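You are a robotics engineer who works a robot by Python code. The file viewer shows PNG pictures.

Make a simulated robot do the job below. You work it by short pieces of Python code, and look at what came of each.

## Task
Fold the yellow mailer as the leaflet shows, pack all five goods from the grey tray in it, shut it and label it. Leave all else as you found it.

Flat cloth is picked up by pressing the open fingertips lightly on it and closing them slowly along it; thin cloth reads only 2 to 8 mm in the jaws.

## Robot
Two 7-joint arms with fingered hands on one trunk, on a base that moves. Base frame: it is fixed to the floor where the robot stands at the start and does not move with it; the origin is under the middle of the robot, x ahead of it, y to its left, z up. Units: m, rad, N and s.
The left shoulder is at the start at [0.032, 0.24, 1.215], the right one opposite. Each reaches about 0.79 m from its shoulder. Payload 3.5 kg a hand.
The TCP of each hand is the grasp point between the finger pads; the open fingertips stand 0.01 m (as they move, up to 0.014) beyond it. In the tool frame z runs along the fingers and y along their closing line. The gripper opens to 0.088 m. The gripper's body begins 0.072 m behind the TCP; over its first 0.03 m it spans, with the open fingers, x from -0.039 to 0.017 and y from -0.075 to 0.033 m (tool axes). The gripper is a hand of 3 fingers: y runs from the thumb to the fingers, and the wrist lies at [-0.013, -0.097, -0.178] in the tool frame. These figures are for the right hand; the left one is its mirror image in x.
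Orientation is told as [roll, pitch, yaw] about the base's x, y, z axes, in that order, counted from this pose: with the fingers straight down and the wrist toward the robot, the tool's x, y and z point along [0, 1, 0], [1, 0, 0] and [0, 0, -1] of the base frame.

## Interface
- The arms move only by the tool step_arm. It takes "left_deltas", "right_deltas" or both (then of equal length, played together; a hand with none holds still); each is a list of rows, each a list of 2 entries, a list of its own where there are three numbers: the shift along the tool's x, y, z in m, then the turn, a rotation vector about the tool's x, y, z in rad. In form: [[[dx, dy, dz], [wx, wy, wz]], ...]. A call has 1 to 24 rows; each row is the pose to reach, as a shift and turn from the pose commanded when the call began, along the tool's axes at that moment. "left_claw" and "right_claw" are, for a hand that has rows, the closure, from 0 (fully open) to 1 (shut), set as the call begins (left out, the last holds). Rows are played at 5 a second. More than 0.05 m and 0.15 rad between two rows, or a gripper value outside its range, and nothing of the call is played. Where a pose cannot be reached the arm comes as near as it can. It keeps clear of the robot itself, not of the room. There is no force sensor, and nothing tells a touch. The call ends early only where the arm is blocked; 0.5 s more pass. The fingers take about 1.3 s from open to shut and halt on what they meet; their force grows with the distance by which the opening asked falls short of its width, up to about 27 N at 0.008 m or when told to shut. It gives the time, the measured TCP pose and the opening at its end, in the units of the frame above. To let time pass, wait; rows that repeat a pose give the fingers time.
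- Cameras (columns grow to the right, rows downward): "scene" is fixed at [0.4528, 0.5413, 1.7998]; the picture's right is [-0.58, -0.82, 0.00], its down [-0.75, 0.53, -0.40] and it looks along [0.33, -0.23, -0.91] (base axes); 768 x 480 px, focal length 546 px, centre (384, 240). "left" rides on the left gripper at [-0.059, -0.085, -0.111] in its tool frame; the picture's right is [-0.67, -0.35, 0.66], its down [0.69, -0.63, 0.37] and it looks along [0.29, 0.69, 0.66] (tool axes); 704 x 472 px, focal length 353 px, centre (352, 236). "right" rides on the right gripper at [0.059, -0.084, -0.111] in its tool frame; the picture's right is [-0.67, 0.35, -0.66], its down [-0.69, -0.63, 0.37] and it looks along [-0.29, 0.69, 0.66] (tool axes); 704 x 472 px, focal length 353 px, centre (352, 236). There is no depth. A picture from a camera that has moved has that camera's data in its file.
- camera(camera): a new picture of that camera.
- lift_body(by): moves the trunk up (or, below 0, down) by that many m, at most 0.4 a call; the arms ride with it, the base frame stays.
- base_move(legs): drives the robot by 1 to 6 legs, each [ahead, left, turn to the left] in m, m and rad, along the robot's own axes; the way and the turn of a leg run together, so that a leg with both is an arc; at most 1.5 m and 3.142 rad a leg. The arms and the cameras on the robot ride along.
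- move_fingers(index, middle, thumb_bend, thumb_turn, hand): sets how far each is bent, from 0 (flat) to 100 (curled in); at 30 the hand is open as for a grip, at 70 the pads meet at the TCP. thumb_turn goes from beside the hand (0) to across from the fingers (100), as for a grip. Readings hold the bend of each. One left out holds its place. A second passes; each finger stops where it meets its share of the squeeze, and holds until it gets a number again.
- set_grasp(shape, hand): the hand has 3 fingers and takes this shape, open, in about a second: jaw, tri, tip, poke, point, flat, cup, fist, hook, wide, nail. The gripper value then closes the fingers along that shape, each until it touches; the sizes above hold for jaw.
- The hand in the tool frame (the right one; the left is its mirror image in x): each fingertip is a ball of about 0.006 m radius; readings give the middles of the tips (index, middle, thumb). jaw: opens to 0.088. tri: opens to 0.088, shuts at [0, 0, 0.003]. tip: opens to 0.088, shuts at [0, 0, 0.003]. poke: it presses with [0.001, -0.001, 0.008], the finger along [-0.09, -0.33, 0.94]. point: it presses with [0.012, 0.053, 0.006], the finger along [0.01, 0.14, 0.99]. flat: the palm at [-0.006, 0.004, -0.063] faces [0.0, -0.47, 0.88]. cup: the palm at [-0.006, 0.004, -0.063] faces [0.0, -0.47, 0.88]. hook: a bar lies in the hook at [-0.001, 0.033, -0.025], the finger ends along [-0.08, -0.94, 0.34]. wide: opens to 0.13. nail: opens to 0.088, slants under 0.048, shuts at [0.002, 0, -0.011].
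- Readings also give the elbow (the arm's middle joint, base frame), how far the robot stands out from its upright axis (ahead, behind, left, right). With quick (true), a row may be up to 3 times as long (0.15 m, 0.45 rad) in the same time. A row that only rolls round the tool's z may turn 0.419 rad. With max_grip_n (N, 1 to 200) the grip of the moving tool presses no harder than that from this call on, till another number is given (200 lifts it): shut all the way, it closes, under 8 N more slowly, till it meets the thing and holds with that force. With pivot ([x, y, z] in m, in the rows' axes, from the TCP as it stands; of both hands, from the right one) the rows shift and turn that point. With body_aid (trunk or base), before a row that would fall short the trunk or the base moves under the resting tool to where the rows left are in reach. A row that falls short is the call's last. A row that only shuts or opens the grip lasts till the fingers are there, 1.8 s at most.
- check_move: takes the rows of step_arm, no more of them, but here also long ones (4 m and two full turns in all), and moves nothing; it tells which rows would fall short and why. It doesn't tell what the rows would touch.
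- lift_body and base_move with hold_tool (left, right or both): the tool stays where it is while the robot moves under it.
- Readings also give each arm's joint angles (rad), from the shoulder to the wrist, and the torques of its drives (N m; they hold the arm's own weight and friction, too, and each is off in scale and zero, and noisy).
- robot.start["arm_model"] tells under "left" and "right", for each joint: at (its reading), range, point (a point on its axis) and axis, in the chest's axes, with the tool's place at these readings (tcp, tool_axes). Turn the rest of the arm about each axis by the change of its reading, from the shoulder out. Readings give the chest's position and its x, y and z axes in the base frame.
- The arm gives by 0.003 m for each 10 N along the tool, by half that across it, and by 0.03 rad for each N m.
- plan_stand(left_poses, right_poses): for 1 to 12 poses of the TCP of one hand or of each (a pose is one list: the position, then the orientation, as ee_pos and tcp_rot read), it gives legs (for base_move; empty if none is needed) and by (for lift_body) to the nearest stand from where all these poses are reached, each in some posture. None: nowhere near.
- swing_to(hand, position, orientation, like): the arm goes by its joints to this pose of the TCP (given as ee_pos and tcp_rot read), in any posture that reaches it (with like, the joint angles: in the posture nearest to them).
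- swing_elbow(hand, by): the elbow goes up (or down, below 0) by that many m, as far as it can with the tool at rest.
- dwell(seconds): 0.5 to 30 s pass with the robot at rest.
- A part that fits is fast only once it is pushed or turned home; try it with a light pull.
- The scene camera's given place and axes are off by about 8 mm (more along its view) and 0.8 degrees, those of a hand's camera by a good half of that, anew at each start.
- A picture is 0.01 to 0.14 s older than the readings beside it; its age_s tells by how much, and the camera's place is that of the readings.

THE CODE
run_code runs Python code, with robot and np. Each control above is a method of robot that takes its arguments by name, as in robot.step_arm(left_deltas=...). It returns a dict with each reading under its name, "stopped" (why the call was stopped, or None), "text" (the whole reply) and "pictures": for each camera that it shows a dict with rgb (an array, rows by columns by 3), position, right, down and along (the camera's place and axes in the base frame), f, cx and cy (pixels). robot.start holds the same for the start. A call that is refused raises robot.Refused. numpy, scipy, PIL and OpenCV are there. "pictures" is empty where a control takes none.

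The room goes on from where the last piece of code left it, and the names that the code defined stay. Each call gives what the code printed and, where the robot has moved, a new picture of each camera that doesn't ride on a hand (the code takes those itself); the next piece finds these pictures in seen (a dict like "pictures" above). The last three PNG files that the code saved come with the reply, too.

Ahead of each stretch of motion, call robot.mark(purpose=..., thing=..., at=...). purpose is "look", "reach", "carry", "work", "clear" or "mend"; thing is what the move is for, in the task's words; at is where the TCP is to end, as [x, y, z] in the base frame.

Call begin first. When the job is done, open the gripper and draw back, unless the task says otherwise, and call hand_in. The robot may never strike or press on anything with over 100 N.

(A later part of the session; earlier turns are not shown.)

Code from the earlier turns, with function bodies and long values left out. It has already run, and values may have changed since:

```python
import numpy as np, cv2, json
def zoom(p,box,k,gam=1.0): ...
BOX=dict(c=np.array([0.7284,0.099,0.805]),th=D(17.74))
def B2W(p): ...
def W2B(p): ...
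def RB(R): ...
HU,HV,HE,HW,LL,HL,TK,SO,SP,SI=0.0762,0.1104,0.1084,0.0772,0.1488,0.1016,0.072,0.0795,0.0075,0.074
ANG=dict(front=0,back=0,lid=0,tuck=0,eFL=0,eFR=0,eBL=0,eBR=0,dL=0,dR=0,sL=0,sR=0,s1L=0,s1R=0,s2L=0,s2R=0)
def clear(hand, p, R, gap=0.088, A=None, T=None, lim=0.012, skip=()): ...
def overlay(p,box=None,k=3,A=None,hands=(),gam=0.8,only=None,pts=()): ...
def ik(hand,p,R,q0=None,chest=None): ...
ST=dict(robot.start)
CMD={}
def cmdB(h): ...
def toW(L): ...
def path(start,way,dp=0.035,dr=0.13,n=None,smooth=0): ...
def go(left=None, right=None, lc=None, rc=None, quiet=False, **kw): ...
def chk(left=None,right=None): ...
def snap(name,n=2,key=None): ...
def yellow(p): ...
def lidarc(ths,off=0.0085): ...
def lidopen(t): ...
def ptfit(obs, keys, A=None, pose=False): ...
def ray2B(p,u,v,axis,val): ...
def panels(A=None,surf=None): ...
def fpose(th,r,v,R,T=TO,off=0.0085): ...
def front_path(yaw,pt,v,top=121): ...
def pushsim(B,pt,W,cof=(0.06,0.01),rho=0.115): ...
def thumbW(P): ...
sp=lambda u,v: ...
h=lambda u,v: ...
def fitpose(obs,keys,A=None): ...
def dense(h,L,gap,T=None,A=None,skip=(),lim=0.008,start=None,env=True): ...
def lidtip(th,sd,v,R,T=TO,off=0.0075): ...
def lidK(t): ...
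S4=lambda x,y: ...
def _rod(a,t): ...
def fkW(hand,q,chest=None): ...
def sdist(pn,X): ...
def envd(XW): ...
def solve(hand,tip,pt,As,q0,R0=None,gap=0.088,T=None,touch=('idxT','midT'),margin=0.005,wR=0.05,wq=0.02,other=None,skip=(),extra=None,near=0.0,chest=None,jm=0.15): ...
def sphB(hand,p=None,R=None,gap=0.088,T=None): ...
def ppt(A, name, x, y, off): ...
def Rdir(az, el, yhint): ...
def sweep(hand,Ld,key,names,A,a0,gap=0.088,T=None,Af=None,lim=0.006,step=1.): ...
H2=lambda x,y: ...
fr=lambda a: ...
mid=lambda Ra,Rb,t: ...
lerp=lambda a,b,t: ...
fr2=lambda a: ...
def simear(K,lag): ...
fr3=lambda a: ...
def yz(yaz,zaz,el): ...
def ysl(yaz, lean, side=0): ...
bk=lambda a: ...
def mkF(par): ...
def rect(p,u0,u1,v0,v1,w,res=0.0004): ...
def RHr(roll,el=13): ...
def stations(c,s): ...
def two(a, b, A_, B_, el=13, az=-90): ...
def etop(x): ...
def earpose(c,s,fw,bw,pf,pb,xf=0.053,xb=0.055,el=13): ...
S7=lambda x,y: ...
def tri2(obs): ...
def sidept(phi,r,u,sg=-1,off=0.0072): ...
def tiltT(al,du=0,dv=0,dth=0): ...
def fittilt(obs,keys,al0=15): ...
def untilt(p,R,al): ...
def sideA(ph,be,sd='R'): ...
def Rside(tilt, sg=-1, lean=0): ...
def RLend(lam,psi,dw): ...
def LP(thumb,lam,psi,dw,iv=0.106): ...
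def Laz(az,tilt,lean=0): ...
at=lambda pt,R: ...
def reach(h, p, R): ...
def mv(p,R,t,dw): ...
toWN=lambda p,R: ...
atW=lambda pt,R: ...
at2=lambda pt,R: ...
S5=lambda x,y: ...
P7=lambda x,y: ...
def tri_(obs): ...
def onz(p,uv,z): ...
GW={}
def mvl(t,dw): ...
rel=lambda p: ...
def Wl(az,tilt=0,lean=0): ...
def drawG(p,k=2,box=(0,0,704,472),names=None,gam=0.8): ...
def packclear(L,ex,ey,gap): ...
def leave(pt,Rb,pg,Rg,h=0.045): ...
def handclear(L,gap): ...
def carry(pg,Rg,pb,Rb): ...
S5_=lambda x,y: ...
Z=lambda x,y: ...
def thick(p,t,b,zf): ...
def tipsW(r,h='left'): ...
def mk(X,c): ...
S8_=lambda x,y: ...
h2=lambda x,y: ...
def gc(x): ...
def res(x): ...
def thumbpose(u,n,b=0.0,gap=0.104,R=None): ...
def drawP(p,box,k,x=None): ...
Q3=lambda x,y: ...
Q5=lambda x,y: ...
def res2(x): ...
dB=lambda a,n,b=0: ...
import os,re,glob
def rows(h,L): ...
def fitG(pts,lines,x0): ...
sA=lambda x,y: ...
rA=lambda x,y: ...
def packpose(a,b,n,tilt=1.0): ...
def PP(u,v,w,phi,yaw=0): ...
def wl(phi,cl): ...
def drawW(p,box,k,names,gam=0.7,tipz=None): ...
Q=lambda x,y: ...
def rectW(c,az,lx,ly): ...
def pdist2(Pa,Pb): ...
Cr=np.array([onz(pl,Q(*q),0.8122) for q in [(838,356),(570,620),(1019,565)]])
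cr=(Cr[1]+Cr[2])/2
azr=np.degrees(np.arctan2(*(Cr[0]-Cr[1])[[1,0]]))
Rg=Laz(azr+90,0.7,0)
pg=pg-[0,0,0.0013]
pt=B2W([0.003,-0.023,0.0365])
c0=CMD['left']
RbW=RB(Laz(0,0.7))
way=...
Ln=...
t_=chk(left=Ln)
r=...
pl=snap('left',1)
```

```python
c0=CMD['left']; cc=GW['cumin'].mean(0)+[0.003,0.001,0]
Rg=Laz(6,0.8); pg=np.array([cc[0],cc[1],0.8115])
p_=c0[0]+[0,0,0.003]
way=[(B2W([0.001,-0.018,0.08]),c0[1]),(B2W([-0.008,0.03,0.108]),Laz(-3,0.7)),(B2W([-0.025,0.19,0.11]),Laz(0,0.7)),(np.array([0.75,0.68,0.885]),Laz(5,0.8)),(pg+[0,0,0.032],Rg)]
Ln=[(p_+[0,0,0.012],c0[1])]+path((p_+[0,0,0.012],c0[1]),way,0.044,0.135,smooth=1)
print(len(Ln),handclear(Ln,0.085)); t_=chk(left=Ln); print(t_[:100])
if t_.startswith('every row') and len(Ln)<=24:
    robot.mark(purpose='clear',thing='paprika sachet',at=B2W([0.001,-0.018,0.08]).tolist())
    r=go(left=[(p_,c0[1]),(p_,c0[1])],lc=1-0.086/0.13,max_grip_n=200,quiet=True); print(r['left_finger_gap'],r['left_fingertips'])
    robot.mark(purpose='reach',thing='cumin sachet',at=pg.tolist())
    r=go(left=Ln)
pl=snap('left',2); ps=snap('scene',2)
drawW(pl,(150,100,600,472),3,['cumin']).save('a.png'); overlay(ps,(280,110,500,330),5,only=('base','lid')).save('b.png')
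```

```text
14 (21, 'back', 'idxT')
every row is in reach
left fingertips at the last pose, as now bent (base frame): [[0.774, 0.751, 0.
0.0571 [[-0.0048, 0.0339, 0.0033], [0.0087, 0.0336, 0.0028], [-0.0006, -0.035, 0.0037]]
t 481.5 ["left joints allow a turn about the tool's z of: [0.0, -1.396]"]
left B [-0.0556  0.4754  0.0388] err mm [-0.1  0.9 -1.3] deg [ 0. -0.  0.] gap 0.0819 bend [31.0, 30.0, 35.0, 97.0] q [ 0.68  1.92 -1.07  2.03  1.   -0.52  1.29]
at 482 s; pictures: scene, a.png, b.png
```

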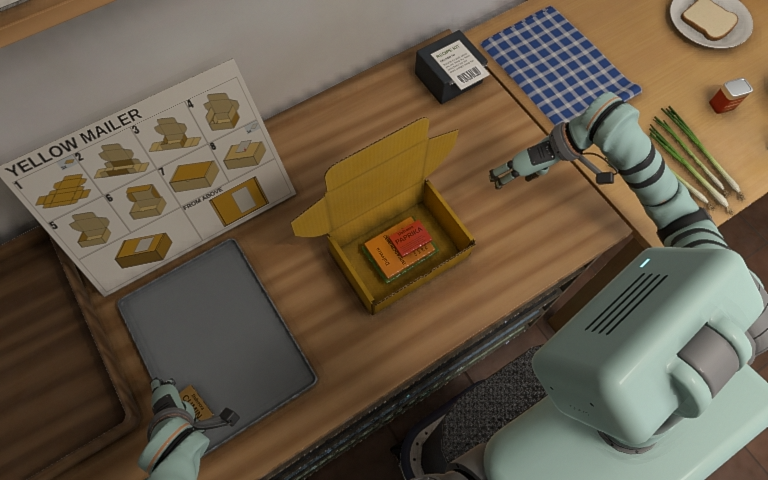

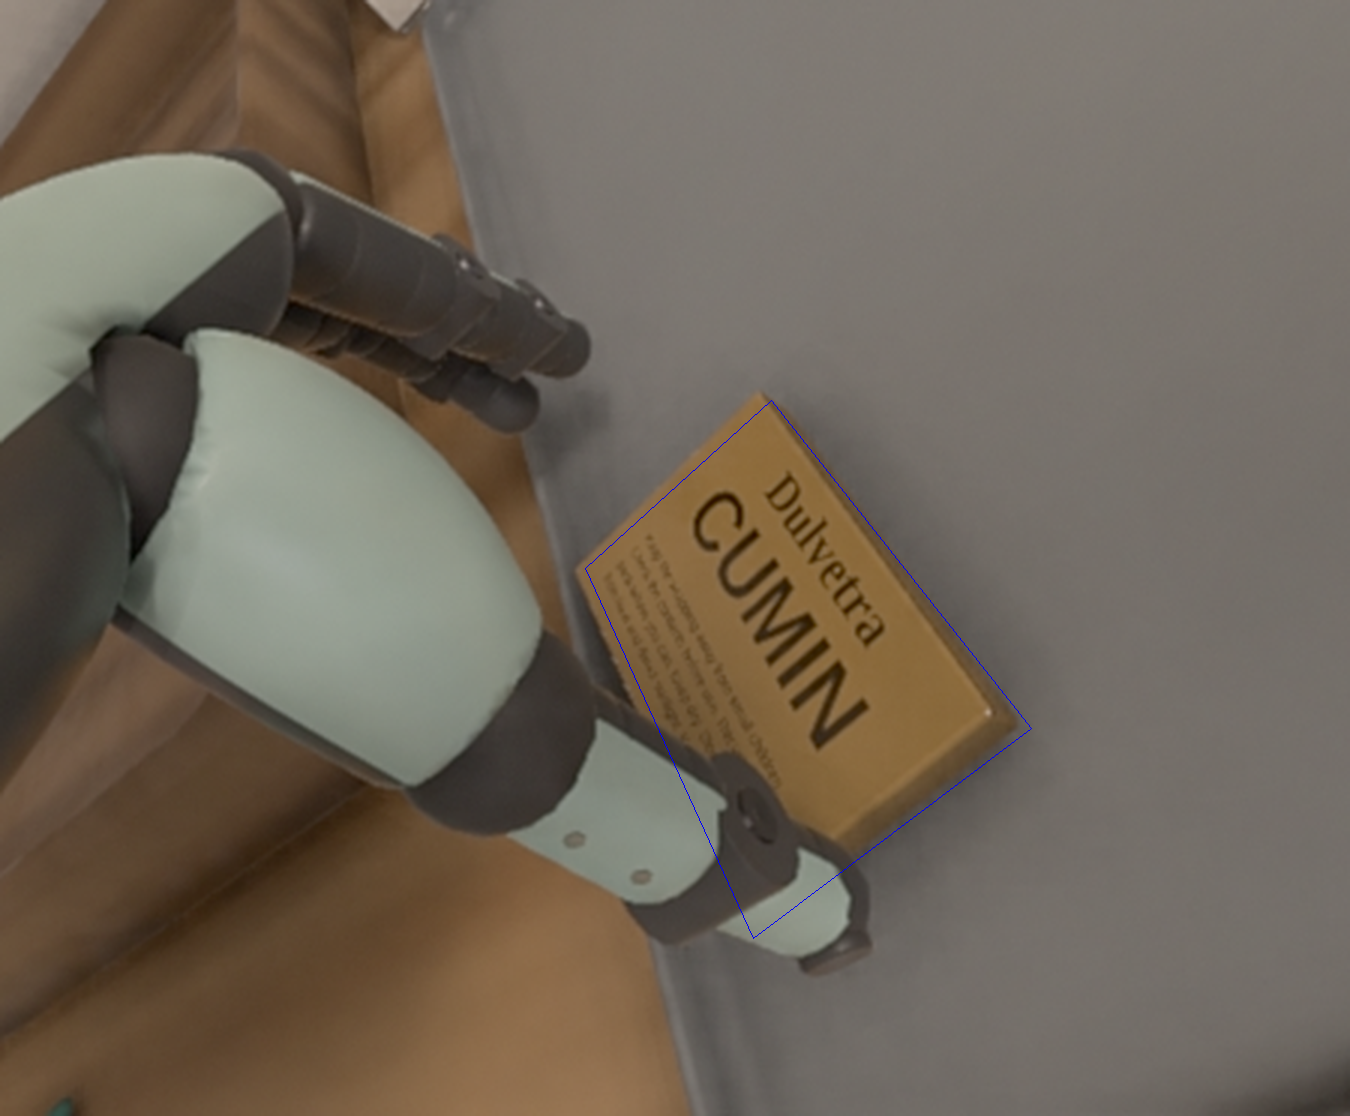

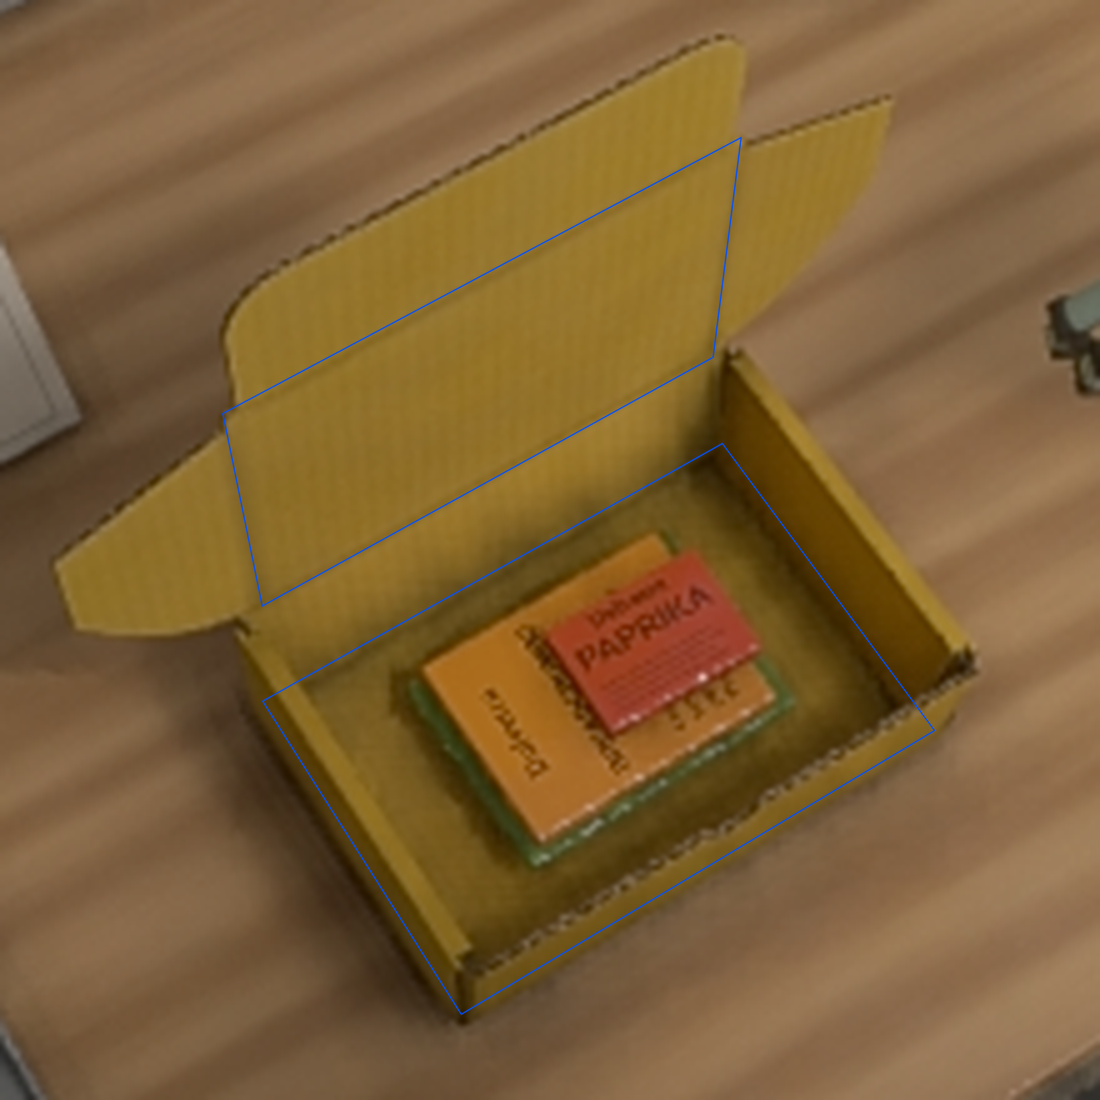

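```python
Cc=np.array([onz(pl,Q(*q),0.8132) for q in [(762,393),(577,570),(990,712)]]); print(Cc.round(4),thick(pl,Q(990,712),Q(1021,722),0.8042))
cc=(Cc[1]+Cc[2])/2; azc=np.degrees(np.arctan2(*(Cc[0]-Cc[2])[[1,0]])); print(cc,azc,np.linalg.norm(Cc[0]-Cc[1]),np.linalg.norm(Cc[0]-Cc[2]))
GW['cumin']=np.array([Cc[0],Cc[1],Cc[1]+Cc[2]-Cc[0],Cc[2]])
print('paprika',np.array([W2B(onz(ps,sA(*q),BOX['c'][2]+0.04)) for q in [(543,628),(700,548),(762,650),(612,730)]]).round(4))
Rg=Laz(azc,0.9); pg=np.array([cc[0]+0.001,cc[1]-0.001,0.8116])
r=go(left=[(pg+[0,0,h_],Rg) for h_ in (0.024,0.015,0.008,0.003,0.0)]); print(r['left_fingertips'],tipsW(r))
if tipsW(r)[:,2].max()<0.8135:
    r=go(left=[(pg,Rg)]*7,lc=1.0,max_grip_n=6); print(r['left_fingertips'],tipsW(r))
    pt=B2W([0.003,0.0385,0.0385])
    robot.mark(purpose='carry',thing='cumin sachet',at=pt.tolist())
    if 0.06<r['left_finger_gap']<0.076:
        r=go(left=[(pg+[0,-0.1*h_,h_],Rg) for h_ in (0.0015,0.0035,0.007,0.012,0.019)]); print(r['left_fingertips'],tipsW(r))
pl=snap('left',1); drawW(pl,(250,150,550,420),4,['cumin']).save('a.png')
```

```text
[[0.7837 0.7338 0.8132]
 [0.779  0.7828 0.8132]
 [0.716  0.7272 0.8132]] (array([0.716 , 0.7266, 0.8042]), np.float64(0.009699999999999999), np.float64(1.1621736878667575))
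[0.7475 0.755  0.8132] 5.615424592290252 0.049187927983048094 0.06803896945390807
paprika [[ 0.0304  0.0083  0.04  ]
 [ 0.0271 -0.0626  0.04  ]
 [-0.0224 -0.0587  0.04  ]
 [-0.0198  0.0087  0.04  ]]
t 483.0 ["left joints allow a turn about the tool's z of: [0.0, -1.396]"]
left B [-0.0552  0.4734  0.0097] err mm [-1.5 -1.9  1.5] deg [-0.1  0.1  0.1] gap 0.0819 bend [31.0, 30.0, 35.0, 97.0] q [ 0.64  1.84 -1.08  1.98  0.87 -0.51  1.37]
[[-0.005, 0.0495, 0.002], [0.0093, 0.05, 0.0027], [0.0003, -0.0494, 0.0018]] [[0.7968 0.752  0.8118]
 [0.7959 0.7663 0.8111]
 [0.6978 0.7475 0.8106]]
t 484.7 ["left joints allow a turn about the tool's z of: [0.0, -1.396]"]
left B [-0.0547  0.4716  0.0102] err mm [-1.2 -3.7  2. ] deg [-0.1  0.3 -0.1] gap 0.0645 bend [38.0, 38.0, 44.0, 99.0] q [ 0.64  1.84 -1.08  1.99  0.88 -0.51  1.36]
[[-0.005, 0.0409, 0.0038], [0.0092, 0.0424, 0.0024], [-0.0001, -0.0371, 0.0015]] [[0.7885 0.7493 0.8102]
 [0.7886 0.7636 0.8116]
 [0.7104 0.7466 0.8117]]
t 486.2 ["left joints allow a turn about the tool's z of: [0.0, -1.396]"]
left B [-0.0554  0.4719  0.0284] err mm [-1.8 -1.4  1.2] deg [-0.   0.2 -0.1] gap 0.0642 bend [37.0, 37.0, 45.0, 99.0] q [ 0.66  1.88 -1.07  2.01  0.95 -0.51  1.31]
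[[-0.0048, 0.0415, 0.0042], [0.0092, 0.0424, 0.0024], [-0.0001, -0.036, 0.0023]] [[0.7885 0.7499 0.8281]
 [0.788  0.764  0.8299]
 [0.7109 0.7471 0.8291]]
at 486 s; pictures: scene, a.png
```

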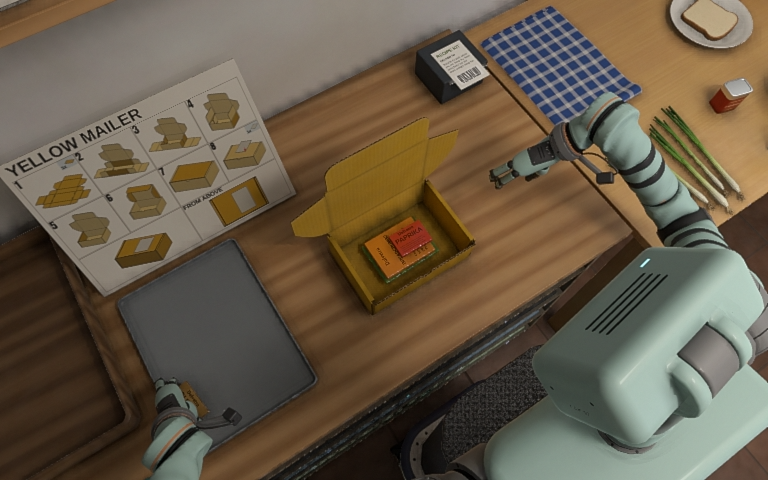

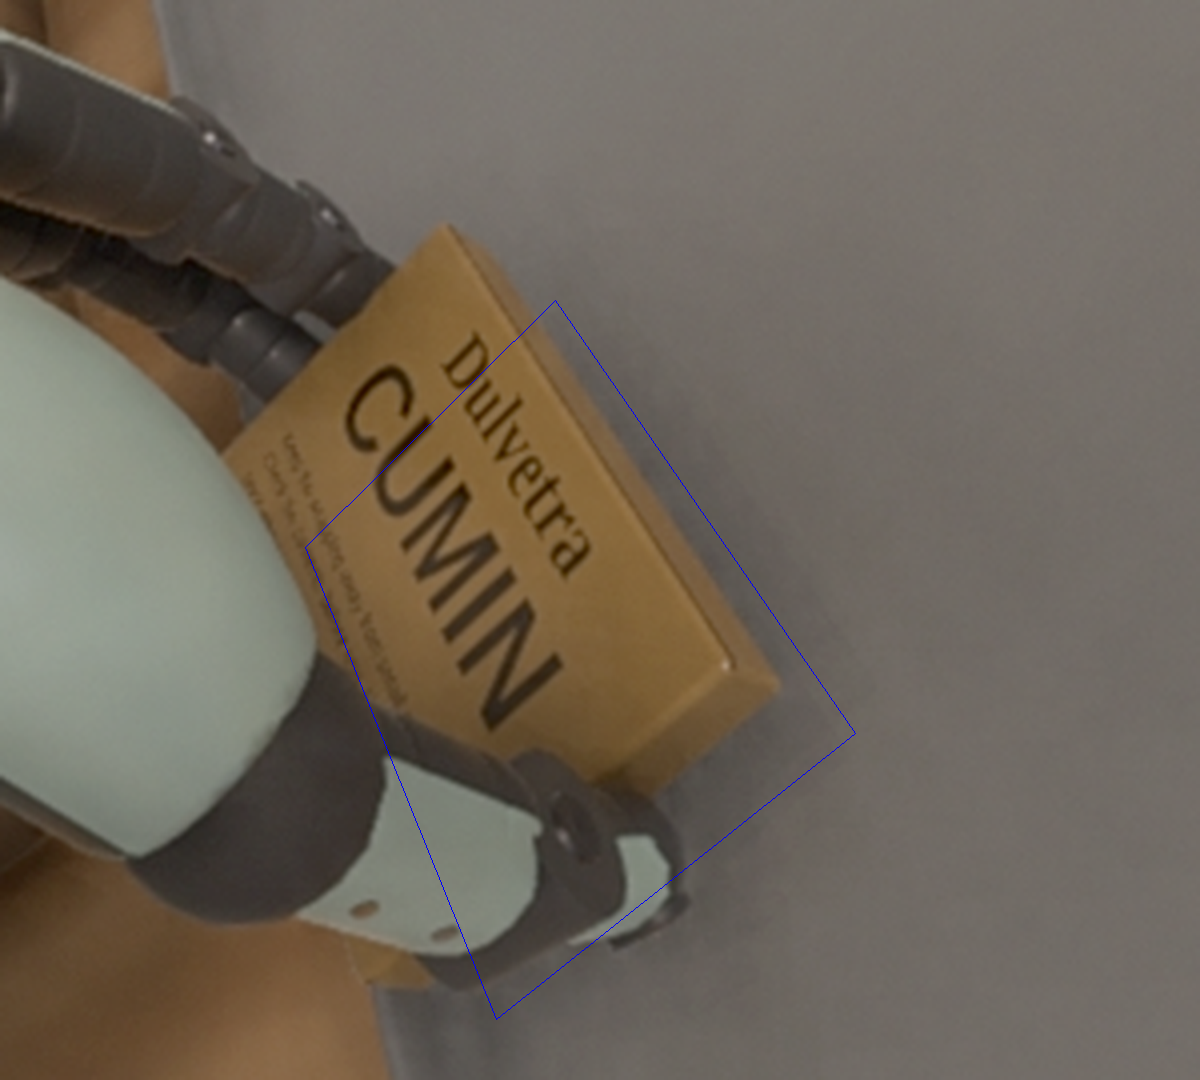

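```python
c0=CMD['left']; RbW=RB(Laz(0,0.9)); pt=B2W([0.002,0.0355,0.039])
way=[(np.array([0.75,0.70,0.875]),Laz(5,0.9)),(np.array([0.755,0.58,0.905]),Laz(2,0.9)),(B2W([-0.012,0.19,0.114]),Laz(-1,0.9)),(B2W([-0.003,0.08,0.114]),RbW),(B2W([0.001,0.04,0.098]),RbW),(B2W([0.002,0.0355,0.072]),RbW),(pt+[0,0,0.013],RbW)]
Ln=[(c0[0]+[0,-0.005,0.012],c0[1])]+path((c0[0]+[0,-0.005,0.012],c0[1]),way,0.037,0.125,smooth=1)+[(pt+[0,0,0.005],RbW),(pt,RbW)]
print(len(Ln),packclear(Ln,0.056,0.07,0.068)); t_=chk(left=Ln); print(t_[:60])
if t_.startswith('every row') and len(Ln)<=24:
    r=go(left=Ln); print(r['left_fingertips'],np.array([W2B(x) for x in tipsW(r)]).round(4))
pl=snap('left',1); zoom(pl,(150,100,650,472),2.7,0.7).save('a.png')
```

```text
17 ((0.020267110338413528, 's2L'), (25, 's2L', 'midT'))
every row is in reach
left fingertips at the last pose, as n
t 489.8 ["left joints allow a turn about the tool's z of: [5.585, -0.524]"]
left B [0.0026 0.0325 0.0432] err mm [ 0.4 -3.1  4.2] deg [-0.2 -0.2  0.2] gap 0.0639 bend [37.0, 38.0, 45.0, 99.0] q [ 1.3   0.67 -1.23  1.99  1.2  -1.9   2.15]
[[-0.0048, 0.0415, 0.0042], [0.0092, 0.0424, 0.0024], [-0.0001, -0.036, 0.0023]] [[ 0.0442  0.0278  0.0399]
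 [ 0.045   0.0417  0.0416]
 [-0.0333  0.0322  0.0402]]
at 490 s; pictures: scene, a.png
```

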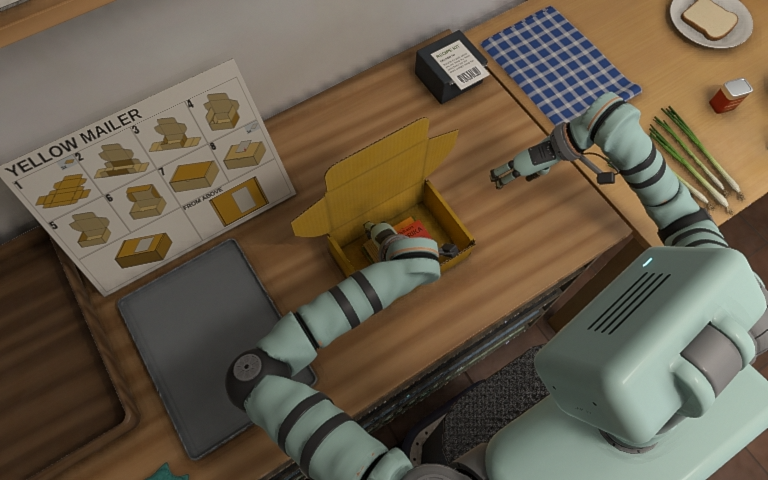

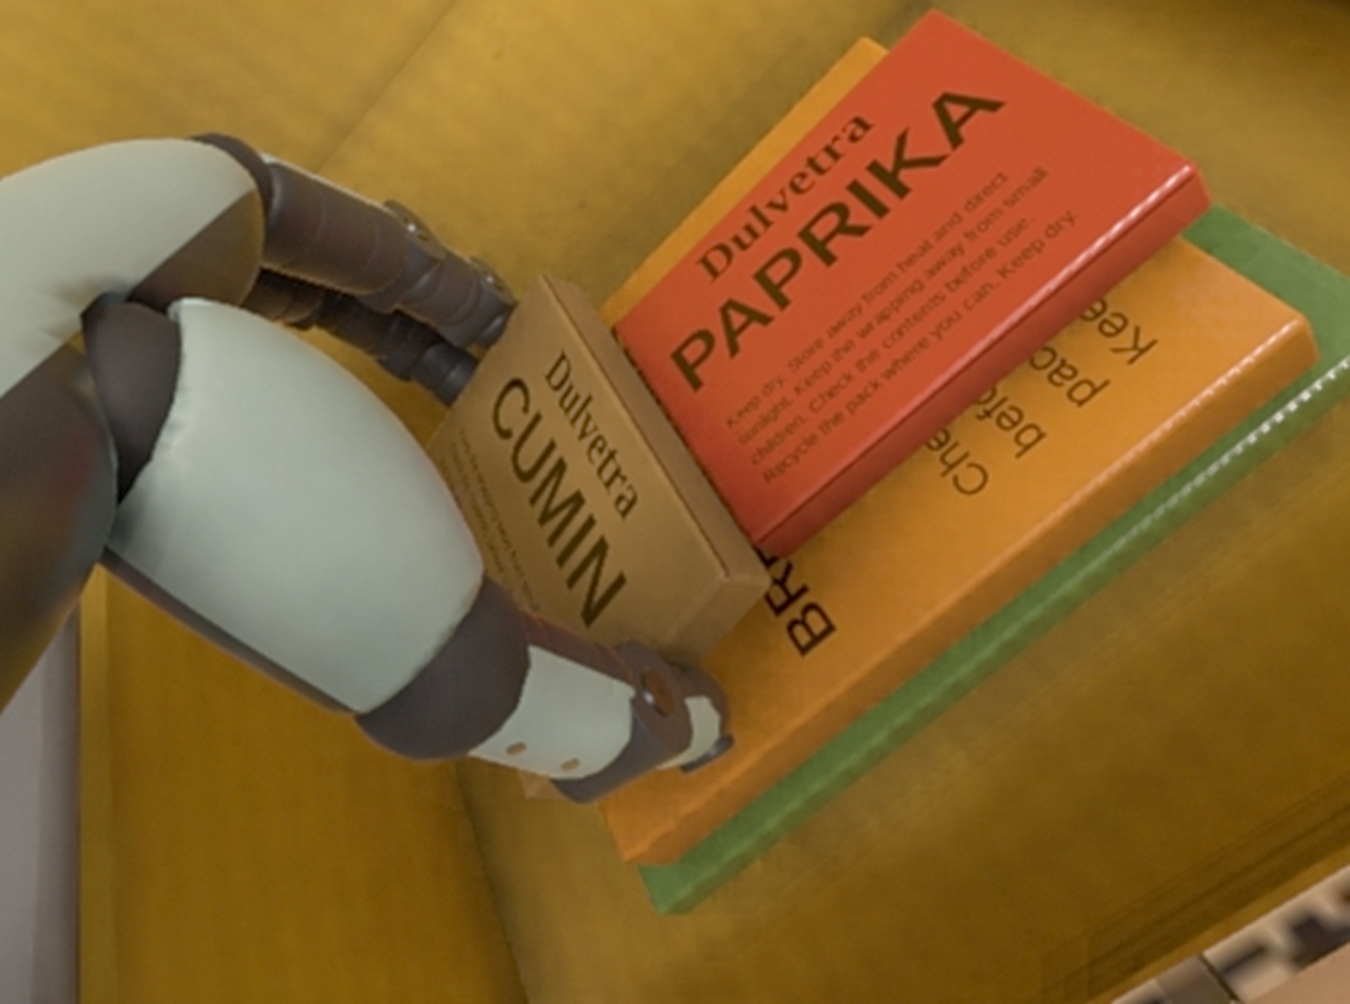

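```python
c0=CMD['left']; vL=RB(np.eye(3))[:,1]
r=go(left=[(c0[0]+vL*0.003+[0,0,0.0005],c0[1]),(c0[0]+vL*0.0055-[0,0,0.0005],c0[1])],quiet=True)
c0=CMD['left']
robot.mark(purpose='clear',thing='cumin sachet',at=(c0[0]+[0,0,0.02]).tolist())
r=go(left=[(c0[0]+[0,0,0.001],c0[1])]*3,lc=1-0.086/0.13,max_grip_n=200); print(r['left_fingertips'])
pl=snap('left',1); zoom(pl,(150,100,650,472),2.7,0.7).save('a.png')
```

```text
t 492.4 ["left joints allow a turn about the tool's z of: [5.585, -0.524]"]
left B [0.0019 0.0415 0.0406] err mm [-0.1  0.5  1.1] deg [0.  0.3 0.1] gap 0.0846 bend [32.0, 31.0, 22.0, 97.0] q [ 1.3   0.69 -1.23  2.01  1.2  -1.89  2.14]
[[-0.0051, 0.0464, 0.0026], [0.0099, 0.0496, 0.0027], [0.0, -0.0505, 0.0013]]
at 492 s; pictures: scene, a.png
```

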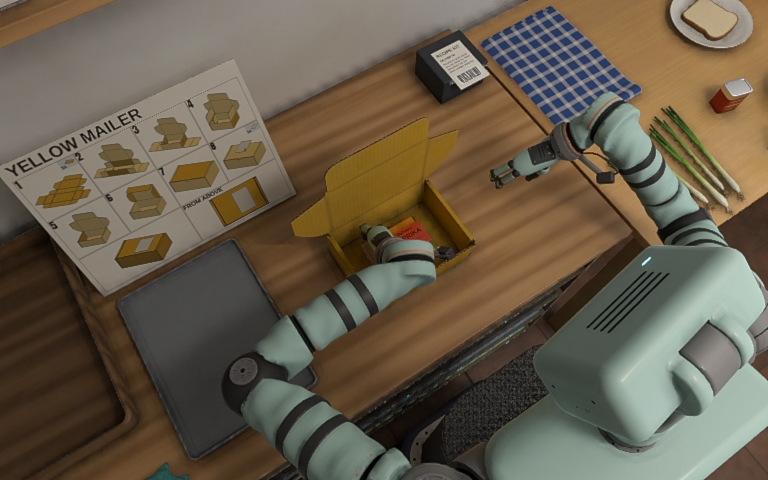

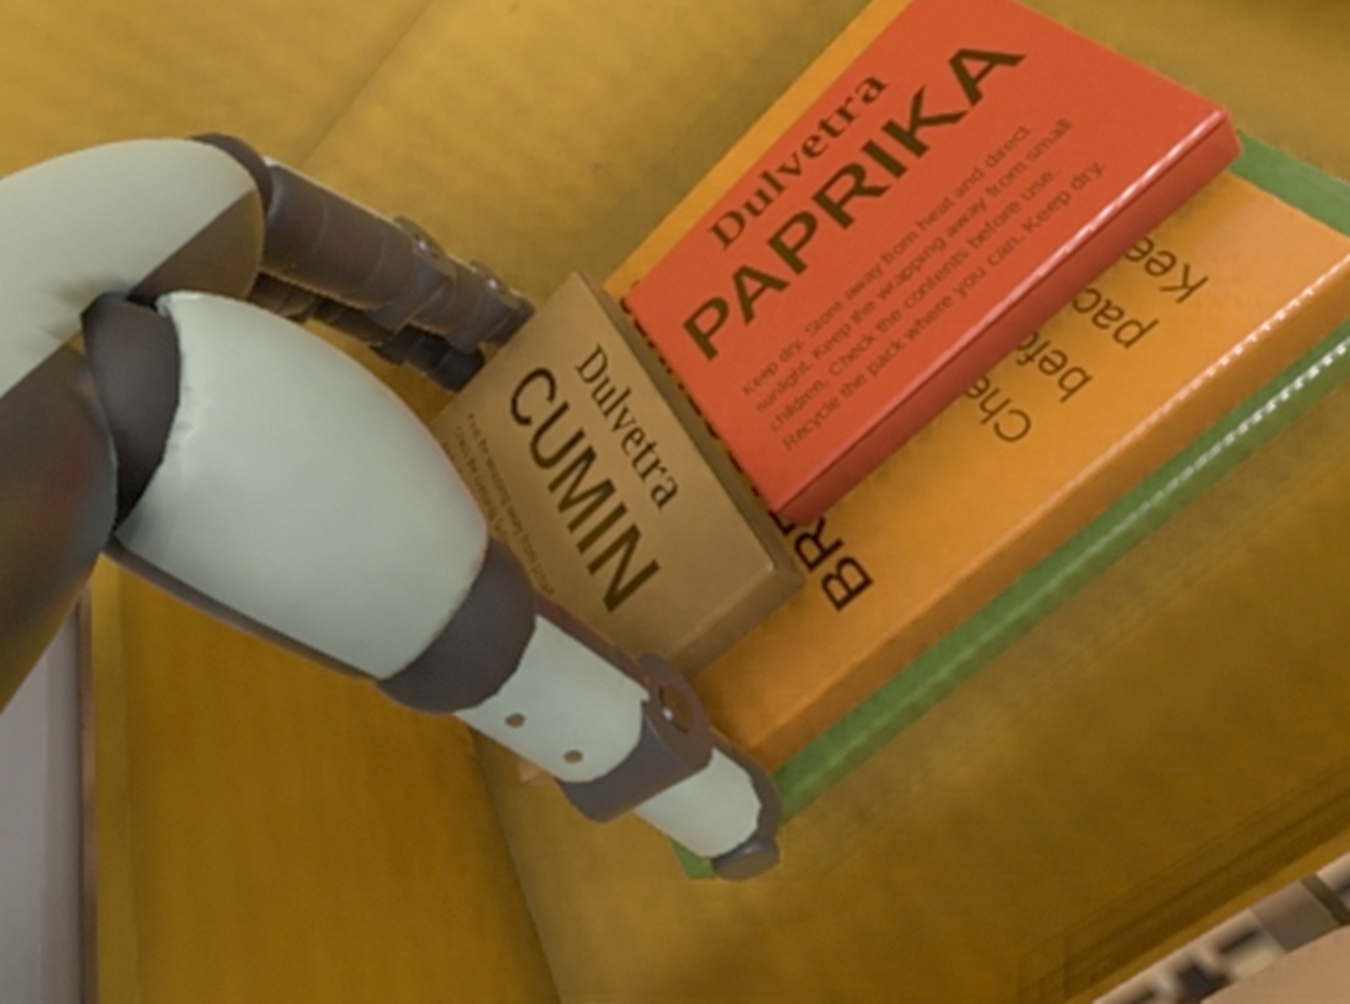

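```python
pr=snap('right',3); pl=snap('left',2)
zoom(pr,(330,40,450,160),9,0.7).save('a.png'); zoom(pl,(0,0,704,472),2,0.7).save('b.png')
print(ANG, SO,SP,SI)
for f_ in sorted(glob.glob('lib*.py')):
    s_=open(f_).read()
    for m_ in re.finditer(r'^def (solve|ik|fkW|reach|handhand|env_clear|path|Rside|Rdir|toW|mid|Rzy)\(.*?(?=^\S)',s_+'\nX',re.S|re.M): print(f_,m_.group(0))
```

```text
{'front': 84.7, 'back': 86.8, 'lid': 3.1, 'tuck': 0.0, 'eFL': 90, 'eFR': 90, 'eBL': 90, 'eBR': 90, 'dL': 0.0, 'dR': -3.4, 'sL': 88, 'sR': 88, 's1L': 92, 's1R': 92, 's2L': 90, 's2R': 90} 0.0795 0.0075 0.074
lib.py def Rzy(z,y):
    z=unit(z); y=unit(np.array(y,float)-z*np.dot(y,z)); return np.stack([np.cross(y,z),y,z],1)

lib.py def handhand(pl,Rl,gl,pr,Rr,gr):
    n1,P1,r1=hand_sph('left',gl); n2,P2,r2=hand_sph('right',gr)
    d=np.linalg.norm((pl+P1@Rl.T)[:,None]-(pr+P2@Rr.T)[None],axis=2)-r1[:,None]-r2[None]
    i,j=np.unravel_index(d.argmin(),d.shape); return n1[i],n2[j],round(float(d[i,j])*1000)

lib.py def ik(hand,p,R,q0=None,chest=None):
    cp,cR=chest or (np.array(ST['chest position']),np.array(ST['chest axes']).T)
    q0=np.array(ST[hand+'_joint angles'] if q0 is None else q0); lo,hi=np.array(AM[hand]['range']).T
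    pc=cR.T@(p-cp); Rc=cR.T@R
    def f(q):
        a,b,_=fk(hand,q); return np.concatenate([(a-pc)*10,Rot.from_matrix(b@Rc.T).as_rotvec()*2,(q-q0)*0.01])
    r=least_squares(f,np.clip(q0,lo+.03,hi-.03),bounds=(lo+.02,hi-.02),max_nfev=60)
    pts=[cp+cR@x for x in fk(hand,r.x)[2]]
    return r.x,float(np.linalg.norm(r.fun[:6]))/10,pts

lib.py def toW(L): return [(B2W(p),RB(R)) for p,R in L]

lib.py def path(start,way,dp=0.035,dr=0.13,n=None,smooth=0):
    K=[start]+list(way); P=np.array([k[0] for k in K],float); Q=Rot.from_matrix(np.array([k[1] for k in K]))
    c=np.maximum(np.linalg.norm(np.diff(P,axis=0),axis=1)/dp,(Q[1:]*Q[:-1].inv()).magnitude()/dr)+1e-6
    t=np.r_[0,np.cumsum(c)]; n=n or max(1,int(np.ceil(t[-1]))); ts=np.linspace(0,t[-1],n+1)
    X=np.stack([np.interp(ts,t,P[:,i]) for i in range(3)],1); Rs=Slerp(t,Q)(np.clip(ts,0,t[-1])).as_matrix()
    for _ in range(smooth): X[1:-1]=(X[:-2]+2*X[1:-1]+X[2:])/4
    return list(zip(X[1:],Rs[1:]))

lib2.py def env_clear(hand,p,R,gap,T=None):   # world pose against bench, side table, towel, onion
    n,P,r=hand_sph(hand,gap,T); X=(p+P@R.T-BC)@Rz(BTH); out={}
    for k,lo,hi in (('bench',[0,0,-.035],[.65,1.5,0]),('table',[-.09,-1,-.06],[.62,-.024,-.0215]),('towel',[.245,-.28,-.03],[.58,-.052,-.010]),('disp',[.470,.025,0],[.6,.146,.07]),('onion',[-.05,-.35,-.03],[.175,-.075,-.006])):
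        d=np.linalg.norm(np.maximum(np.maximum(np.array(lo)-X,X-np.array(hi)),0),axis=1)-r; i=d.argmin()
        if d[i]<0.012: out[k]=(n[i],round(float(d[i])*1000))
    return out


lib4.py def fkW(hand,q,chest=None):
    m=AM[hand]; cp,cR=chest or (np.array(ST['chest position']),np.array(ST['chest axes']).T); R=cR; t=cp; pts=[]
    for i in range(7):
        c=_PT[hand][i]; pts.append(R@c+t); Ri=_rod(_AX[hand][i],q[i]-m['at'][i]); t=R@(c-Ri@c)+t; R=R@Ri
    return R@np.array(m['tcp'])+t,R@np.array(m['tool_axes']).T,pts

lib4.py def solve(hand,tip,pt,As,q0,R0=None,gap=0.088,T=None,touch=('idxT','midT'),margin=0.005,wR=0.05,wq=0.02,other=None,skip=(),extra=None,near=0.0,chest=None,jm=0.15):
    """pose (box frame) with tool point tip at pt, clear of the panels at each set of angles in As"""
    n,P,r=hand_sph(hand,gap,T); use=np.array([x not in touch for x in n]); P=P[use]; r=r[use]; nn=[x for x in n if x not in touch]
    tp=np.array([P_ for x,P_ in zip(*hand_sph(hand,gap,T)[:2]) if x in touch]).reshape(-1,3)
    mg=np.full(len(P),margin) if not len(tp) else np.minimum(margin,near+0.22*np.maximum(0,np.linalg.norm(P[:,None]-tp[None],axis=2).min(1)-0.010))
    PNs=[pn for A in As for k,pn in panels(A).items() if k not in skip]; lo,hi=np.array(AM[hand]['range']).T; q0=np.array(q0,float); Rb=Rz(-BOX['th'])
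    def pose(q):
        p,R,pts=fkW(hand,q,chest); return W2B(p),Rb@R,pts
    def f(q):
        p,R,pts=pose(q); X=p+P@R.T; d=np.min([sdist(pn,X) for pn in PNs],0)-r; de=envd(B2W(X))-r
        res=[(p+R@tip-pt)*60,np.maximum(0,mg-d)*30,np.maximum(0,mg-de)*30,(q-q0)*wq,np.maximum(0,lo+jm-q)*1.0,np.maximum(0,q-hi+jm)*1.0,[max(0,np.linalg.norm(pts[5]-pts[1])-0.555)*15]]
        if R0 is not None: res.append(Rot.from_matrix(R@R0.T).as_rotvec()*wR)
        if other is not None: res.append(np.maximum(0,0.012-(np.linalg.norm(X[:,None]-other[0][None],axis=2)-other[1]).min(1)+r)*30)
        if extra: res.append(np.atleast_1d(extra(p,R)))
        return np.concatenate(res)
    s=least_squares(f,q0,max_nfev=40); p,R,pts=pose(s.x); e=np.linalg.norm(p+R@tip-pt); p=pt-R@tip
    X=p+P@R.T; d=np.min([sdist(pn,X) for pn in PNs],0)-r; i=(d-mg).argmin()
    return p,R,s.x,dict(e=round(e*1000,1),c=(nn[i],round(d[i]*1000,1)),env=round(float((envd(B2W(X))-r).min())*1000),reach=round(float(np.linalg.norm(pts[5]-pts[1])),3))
at 492 s; pictures: a.png, b.png
```

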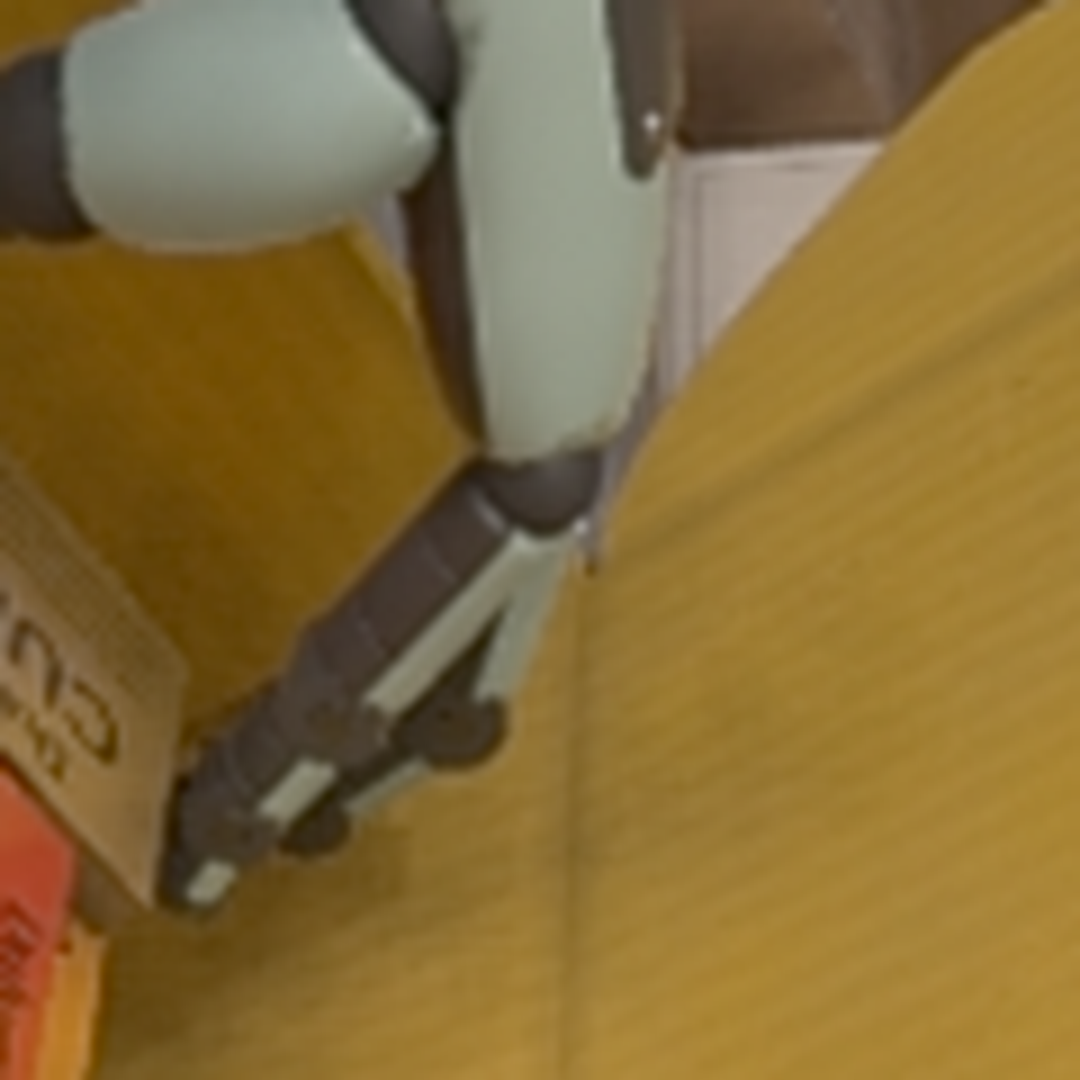

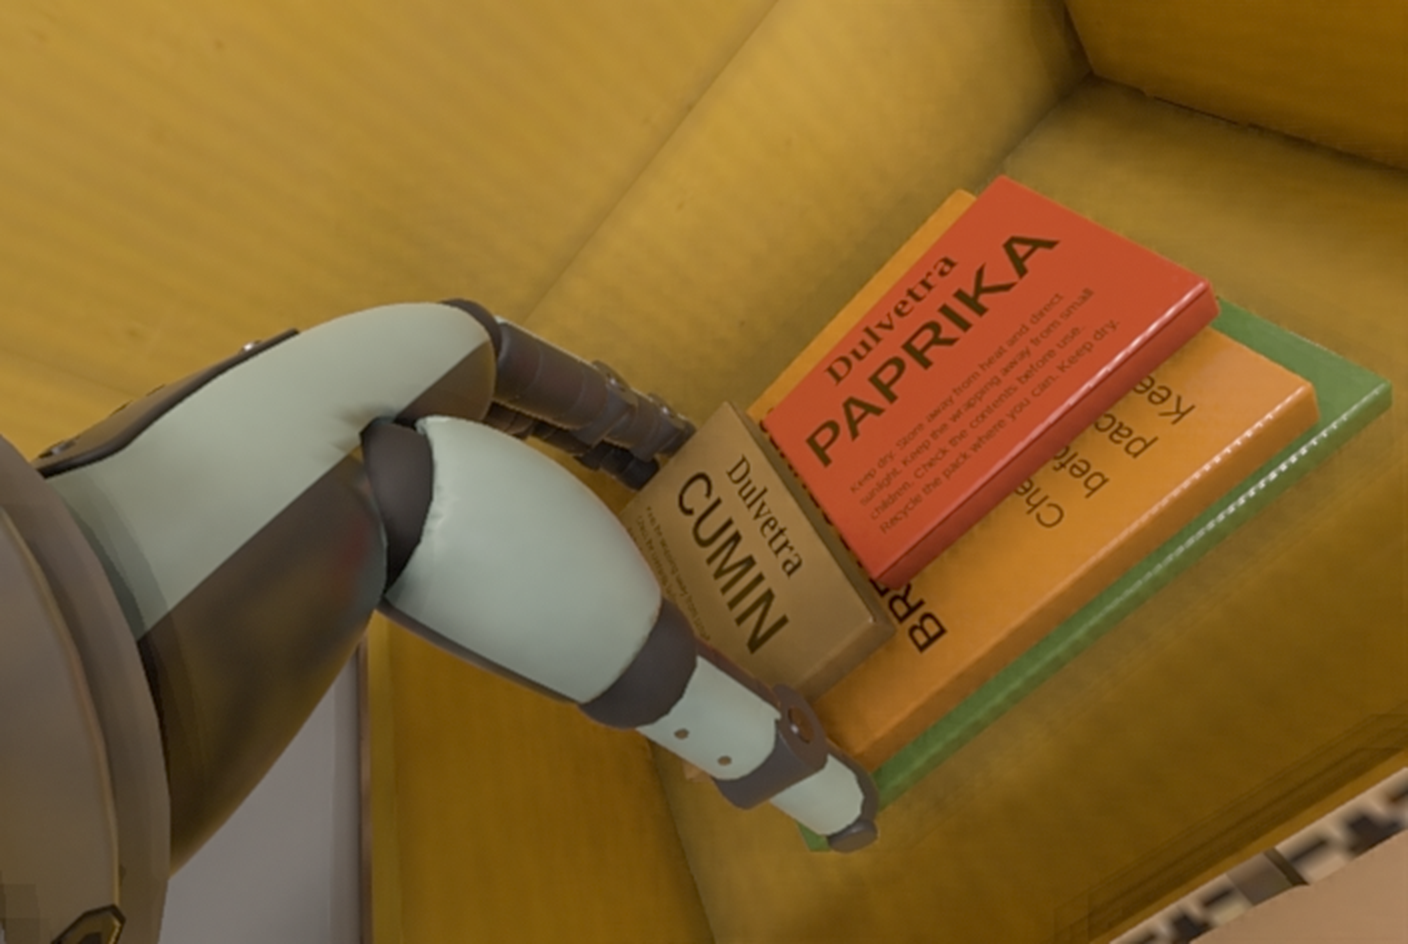

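```python
def tuckpose(lid,t,lead,s=0.050,v=0.02):
    A={'lid':lid,'tuck':t}; q=panels(A)['tuck']; X=q['o']+q['d']*s+q['e']*v-q['n']*0.0012
    R=Laz(0,(lid-3.2)+t+lead); return (X-R@np.array([0,-0.0005,0.003]),R),A
seq=[(3.1,0,10),(1,8,12),(-2,18,12),(-5,28,11),(-8,38,10),(-11,48,9),(-14,58,8),(-16,68,6),(-18,78,4),(-20,88,3),(-21,97,2),(-21,105,1)]
TK_=[tuckpose(*k) for k in seq]
q_=np.array(ST['left_joint angles'])
c0=cmdB('left')
wayU=[(np.array([0.0,0.04,0.075]),c0[1]),(np.array([0.0,0.035,0.20]),Laz(0,8)),(np.array([0.02,0.025,0.30]),Laz(0,12)),(np.array([0.052,0.02,0.320]),Laz(0,12)),(np.array([0.072,0.02,0.312]),Laz(0,11)),TK_[0][0]]
LU_=[(c0[0]+[0,0,0.008],c0[1])]+path((c0[0]+[0,0,0.008],c0[1]),wayU,0.042,0.13,smooth=0)
for (p,R),A in [(x,None) for x in LU_]+TK_:
    q_,e_,pts_=ik('left',B2W(p),RB(R),q_)
    print(p.round(3),round(e_*1000,1),q_.round(2),pts_[3].round(2),clear('left',p,R,0.003 if A else 0.06,A=A,lim=0.02,skip=('base',)))
print(chk(left=toW(LU_[::2]+[k[0] for k in TK_])))
```

```text
[0.002 0.041 0.048] 0.0 [ 1.3   0.7  -1.22  2.01  1.21 -1.89  2.13] [0.66 0.62 1.03] {}
[0.    0.04  0.086] 0.0 [ 1.38  0.72 -1.19  2.05  1.33 -1.96  2.18] [0.66 0.62 1.06] {}
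[0.    0.038 0.125] 0.0 [ 1.46  0.74 -1.17  2.09  1.42 -2.03  2.23] [0.67 0.62 1.08] {}
[0.    0.036 0.164] 0.0 [ 1.54  0.76 -1.14  2.12  1.51 -2.08  2.28] [0.67 0.62 1.11] {}
[0.001 0.035 0.203] 0.0 [ 1.63  0.78 -1.11  2.12  1.6  -2.12  2.3 ] [0.67 0.62 1.14] {}
[0.008 0.031 0.241] 0.0 [ 1.71  0.79 -1.08  2.08  1.67 -2.14  2.28] [0.67 0.61 1.16] {}
[0.016 0.027 0.279] 0.0 [ 1.78  0.79 -1.05  2.02  1.73 -2.16  2.24] [0.67 0.6  1.18] {}
[0.035 0.023 0.309] 0.0 [ 1.82  0.77 -1.01  1.92  1.74 -2.16  2.15] [0.67 0.6  1.19] {'tuck': ('idxT', 14)}
[0.069 0.02  0.313] 0.0 [ 1.8   0.72 -0.98  1.76  1.66 -2.09  2.  ] [0.68 0.58 1.18] {}
[0.08  0.02  0.277] 0.0 [ 1.72  0.69 -0.99  1.75  1.57 -2.04  1.96] [0.68 0.58 1.16] {}
[0.08  0.02  0.277] 0.0 [ 1.72  0.69 -0.99  1.75  1.57 -2.04  1.96] [0.68 0.58 1.16] {'tuck': ('thuT', 0)}
[0.08  0.02  0.277] 0.0 [ 1.69  0.71 -1.01  1.85  1.42 -2.03  2.02] [0.68 0.59 1.15] {'tuck': ('thuT', 0)}
[0.082 0.02  0.275] 0.0 [ 1.66  0.72 -1.04  1.93  1.27 -2.02  2.07] [0.68 0.6  1.14] {'tuck': ('thuT', 0)}
[0.083 0.02  0.272] 0.0 [ 1.63  0.72 -1.08  1.98  1.13 -2.02  2.11] [0.68 0.6  1.13] {'tuck': ('thuT', 0)}
[0.085 0.02  0.269] 0.0 [ 1.61  0.72 -1.12  2.02  0.98 -2.02  2.15] [0.68 0.6  1.12] {'tuck': ('thuT', 0)}
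[0.087 0.02  0.264] 0.0 [ 1.58  0.72 -1.18  2.05  0.83 -2.02  2.19] [0.68 0.6  1.11] {'tuck': ('thuT', 0)}
[0.09  0.02  0.258] 0.0 [ 1.56  0.71 -1.24  2.05  0.68 -2.02  2.24] [0.68 0.6  1.1 ] {'tuck': ('thuT', 0)}
[0.089 0.02  0.251] 0.0 [ 1.53  0.7  -1.31  2.06  0.53 -2.03  2.29] [0.68 0.6  1.09] {'tuck': ('thuT', 0)}
[0.09  0.02  0.243] 0.0 [ 1.51  0.69 -1.38  2.04  0.38 -2.05  2.35] [0.67 0.6  1.08] {'tuck': ('thuT', 0)}
[0.091 0.02  0.235] 0.0 [ 1.48  0.66 -1.45  1.99  0.22 -2.07  2.43] [0.67 0.6  1.07] {'tuck': ('thuT', 0)}
[0.091 0.02  0.227] 0.0 [ 1.46  0.64 -1.52  1.93  0.07 -2.11  2.5 ] [0.67 0.59 1.06] {'tuck': ('thuT', 0)}
[0.089 0.02  0.22 ] 0.0 [ 1.43  0.6  -1.57  1.86 -0.06 -2.16  2.58] [0.67 0.59 1.05] {'tuck': ('thuT', 0)}
every row is in reach
left fingertips at the last pose, as now bent (base frame): [[0.871, 0.284, 1.07], [0.872, 0.299, 1.072], [0.855, 0.29, 0.975]]
at 492 s; pictures: scene
```

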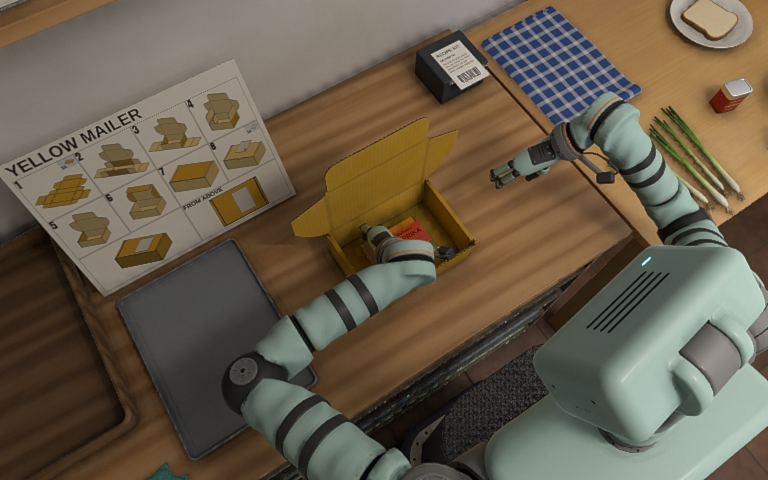

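```python
c0=cmdB('left')
wayU=[(np.array([0.0,0.041,0.075]),c0[1]),(np.array([0.0,0.035,0.20]),Laz(0,8)),(np.array([0.008,0.027,0.285]),Laz(0,12)),(np.array([0.025,0.022,0.312]),Laz(0,12)),(np.array([0.055,0.02,0.310]),Laz(0,11)),(np.array([0.074,0.02,0.295]),Laz(0,10))]
LU_=[(c0[0]+[0.001,0,0.008],c0[1])]+path((c0[0]+[0.001,0,0.008],c0[1]),wayU,0.036,0.13,smooth=0)
print(len(LU_),handclear(toW(LU_),0.086))
robot.mark(purpose='reach',thing='tuck flap of the lid',at=B2W(TK_[0][0][0]).tolist())
r=go(left=toW(LU_))
pl=snap('left',2); pr=snap('right',2); ps=snap('scene',2)
overlay(pl,(0,0,704,472),2).save('a.png'); overlay(pr,(340,60,440,160),10,only=('dL','s1L','s2L')).save('b.png')
```

```text
11 (10, 'tuck', 'idxT')
t 495.1 ["left joints allow a turn about the tool's z of: [2.443, -1.396]"]
left B [0.074  0.0205 0.2951] err mm [0.  0.5 0.1] deg [-0.1  0.1  0. ] gap 0.0846 bend [32.0, 31.0, 22.0, 97.0] q [ 1.78  0.71 -0.98  1.76  1.66 -2.09  1.99]
at 495 s; pictures: scene, a.png, b.png
```

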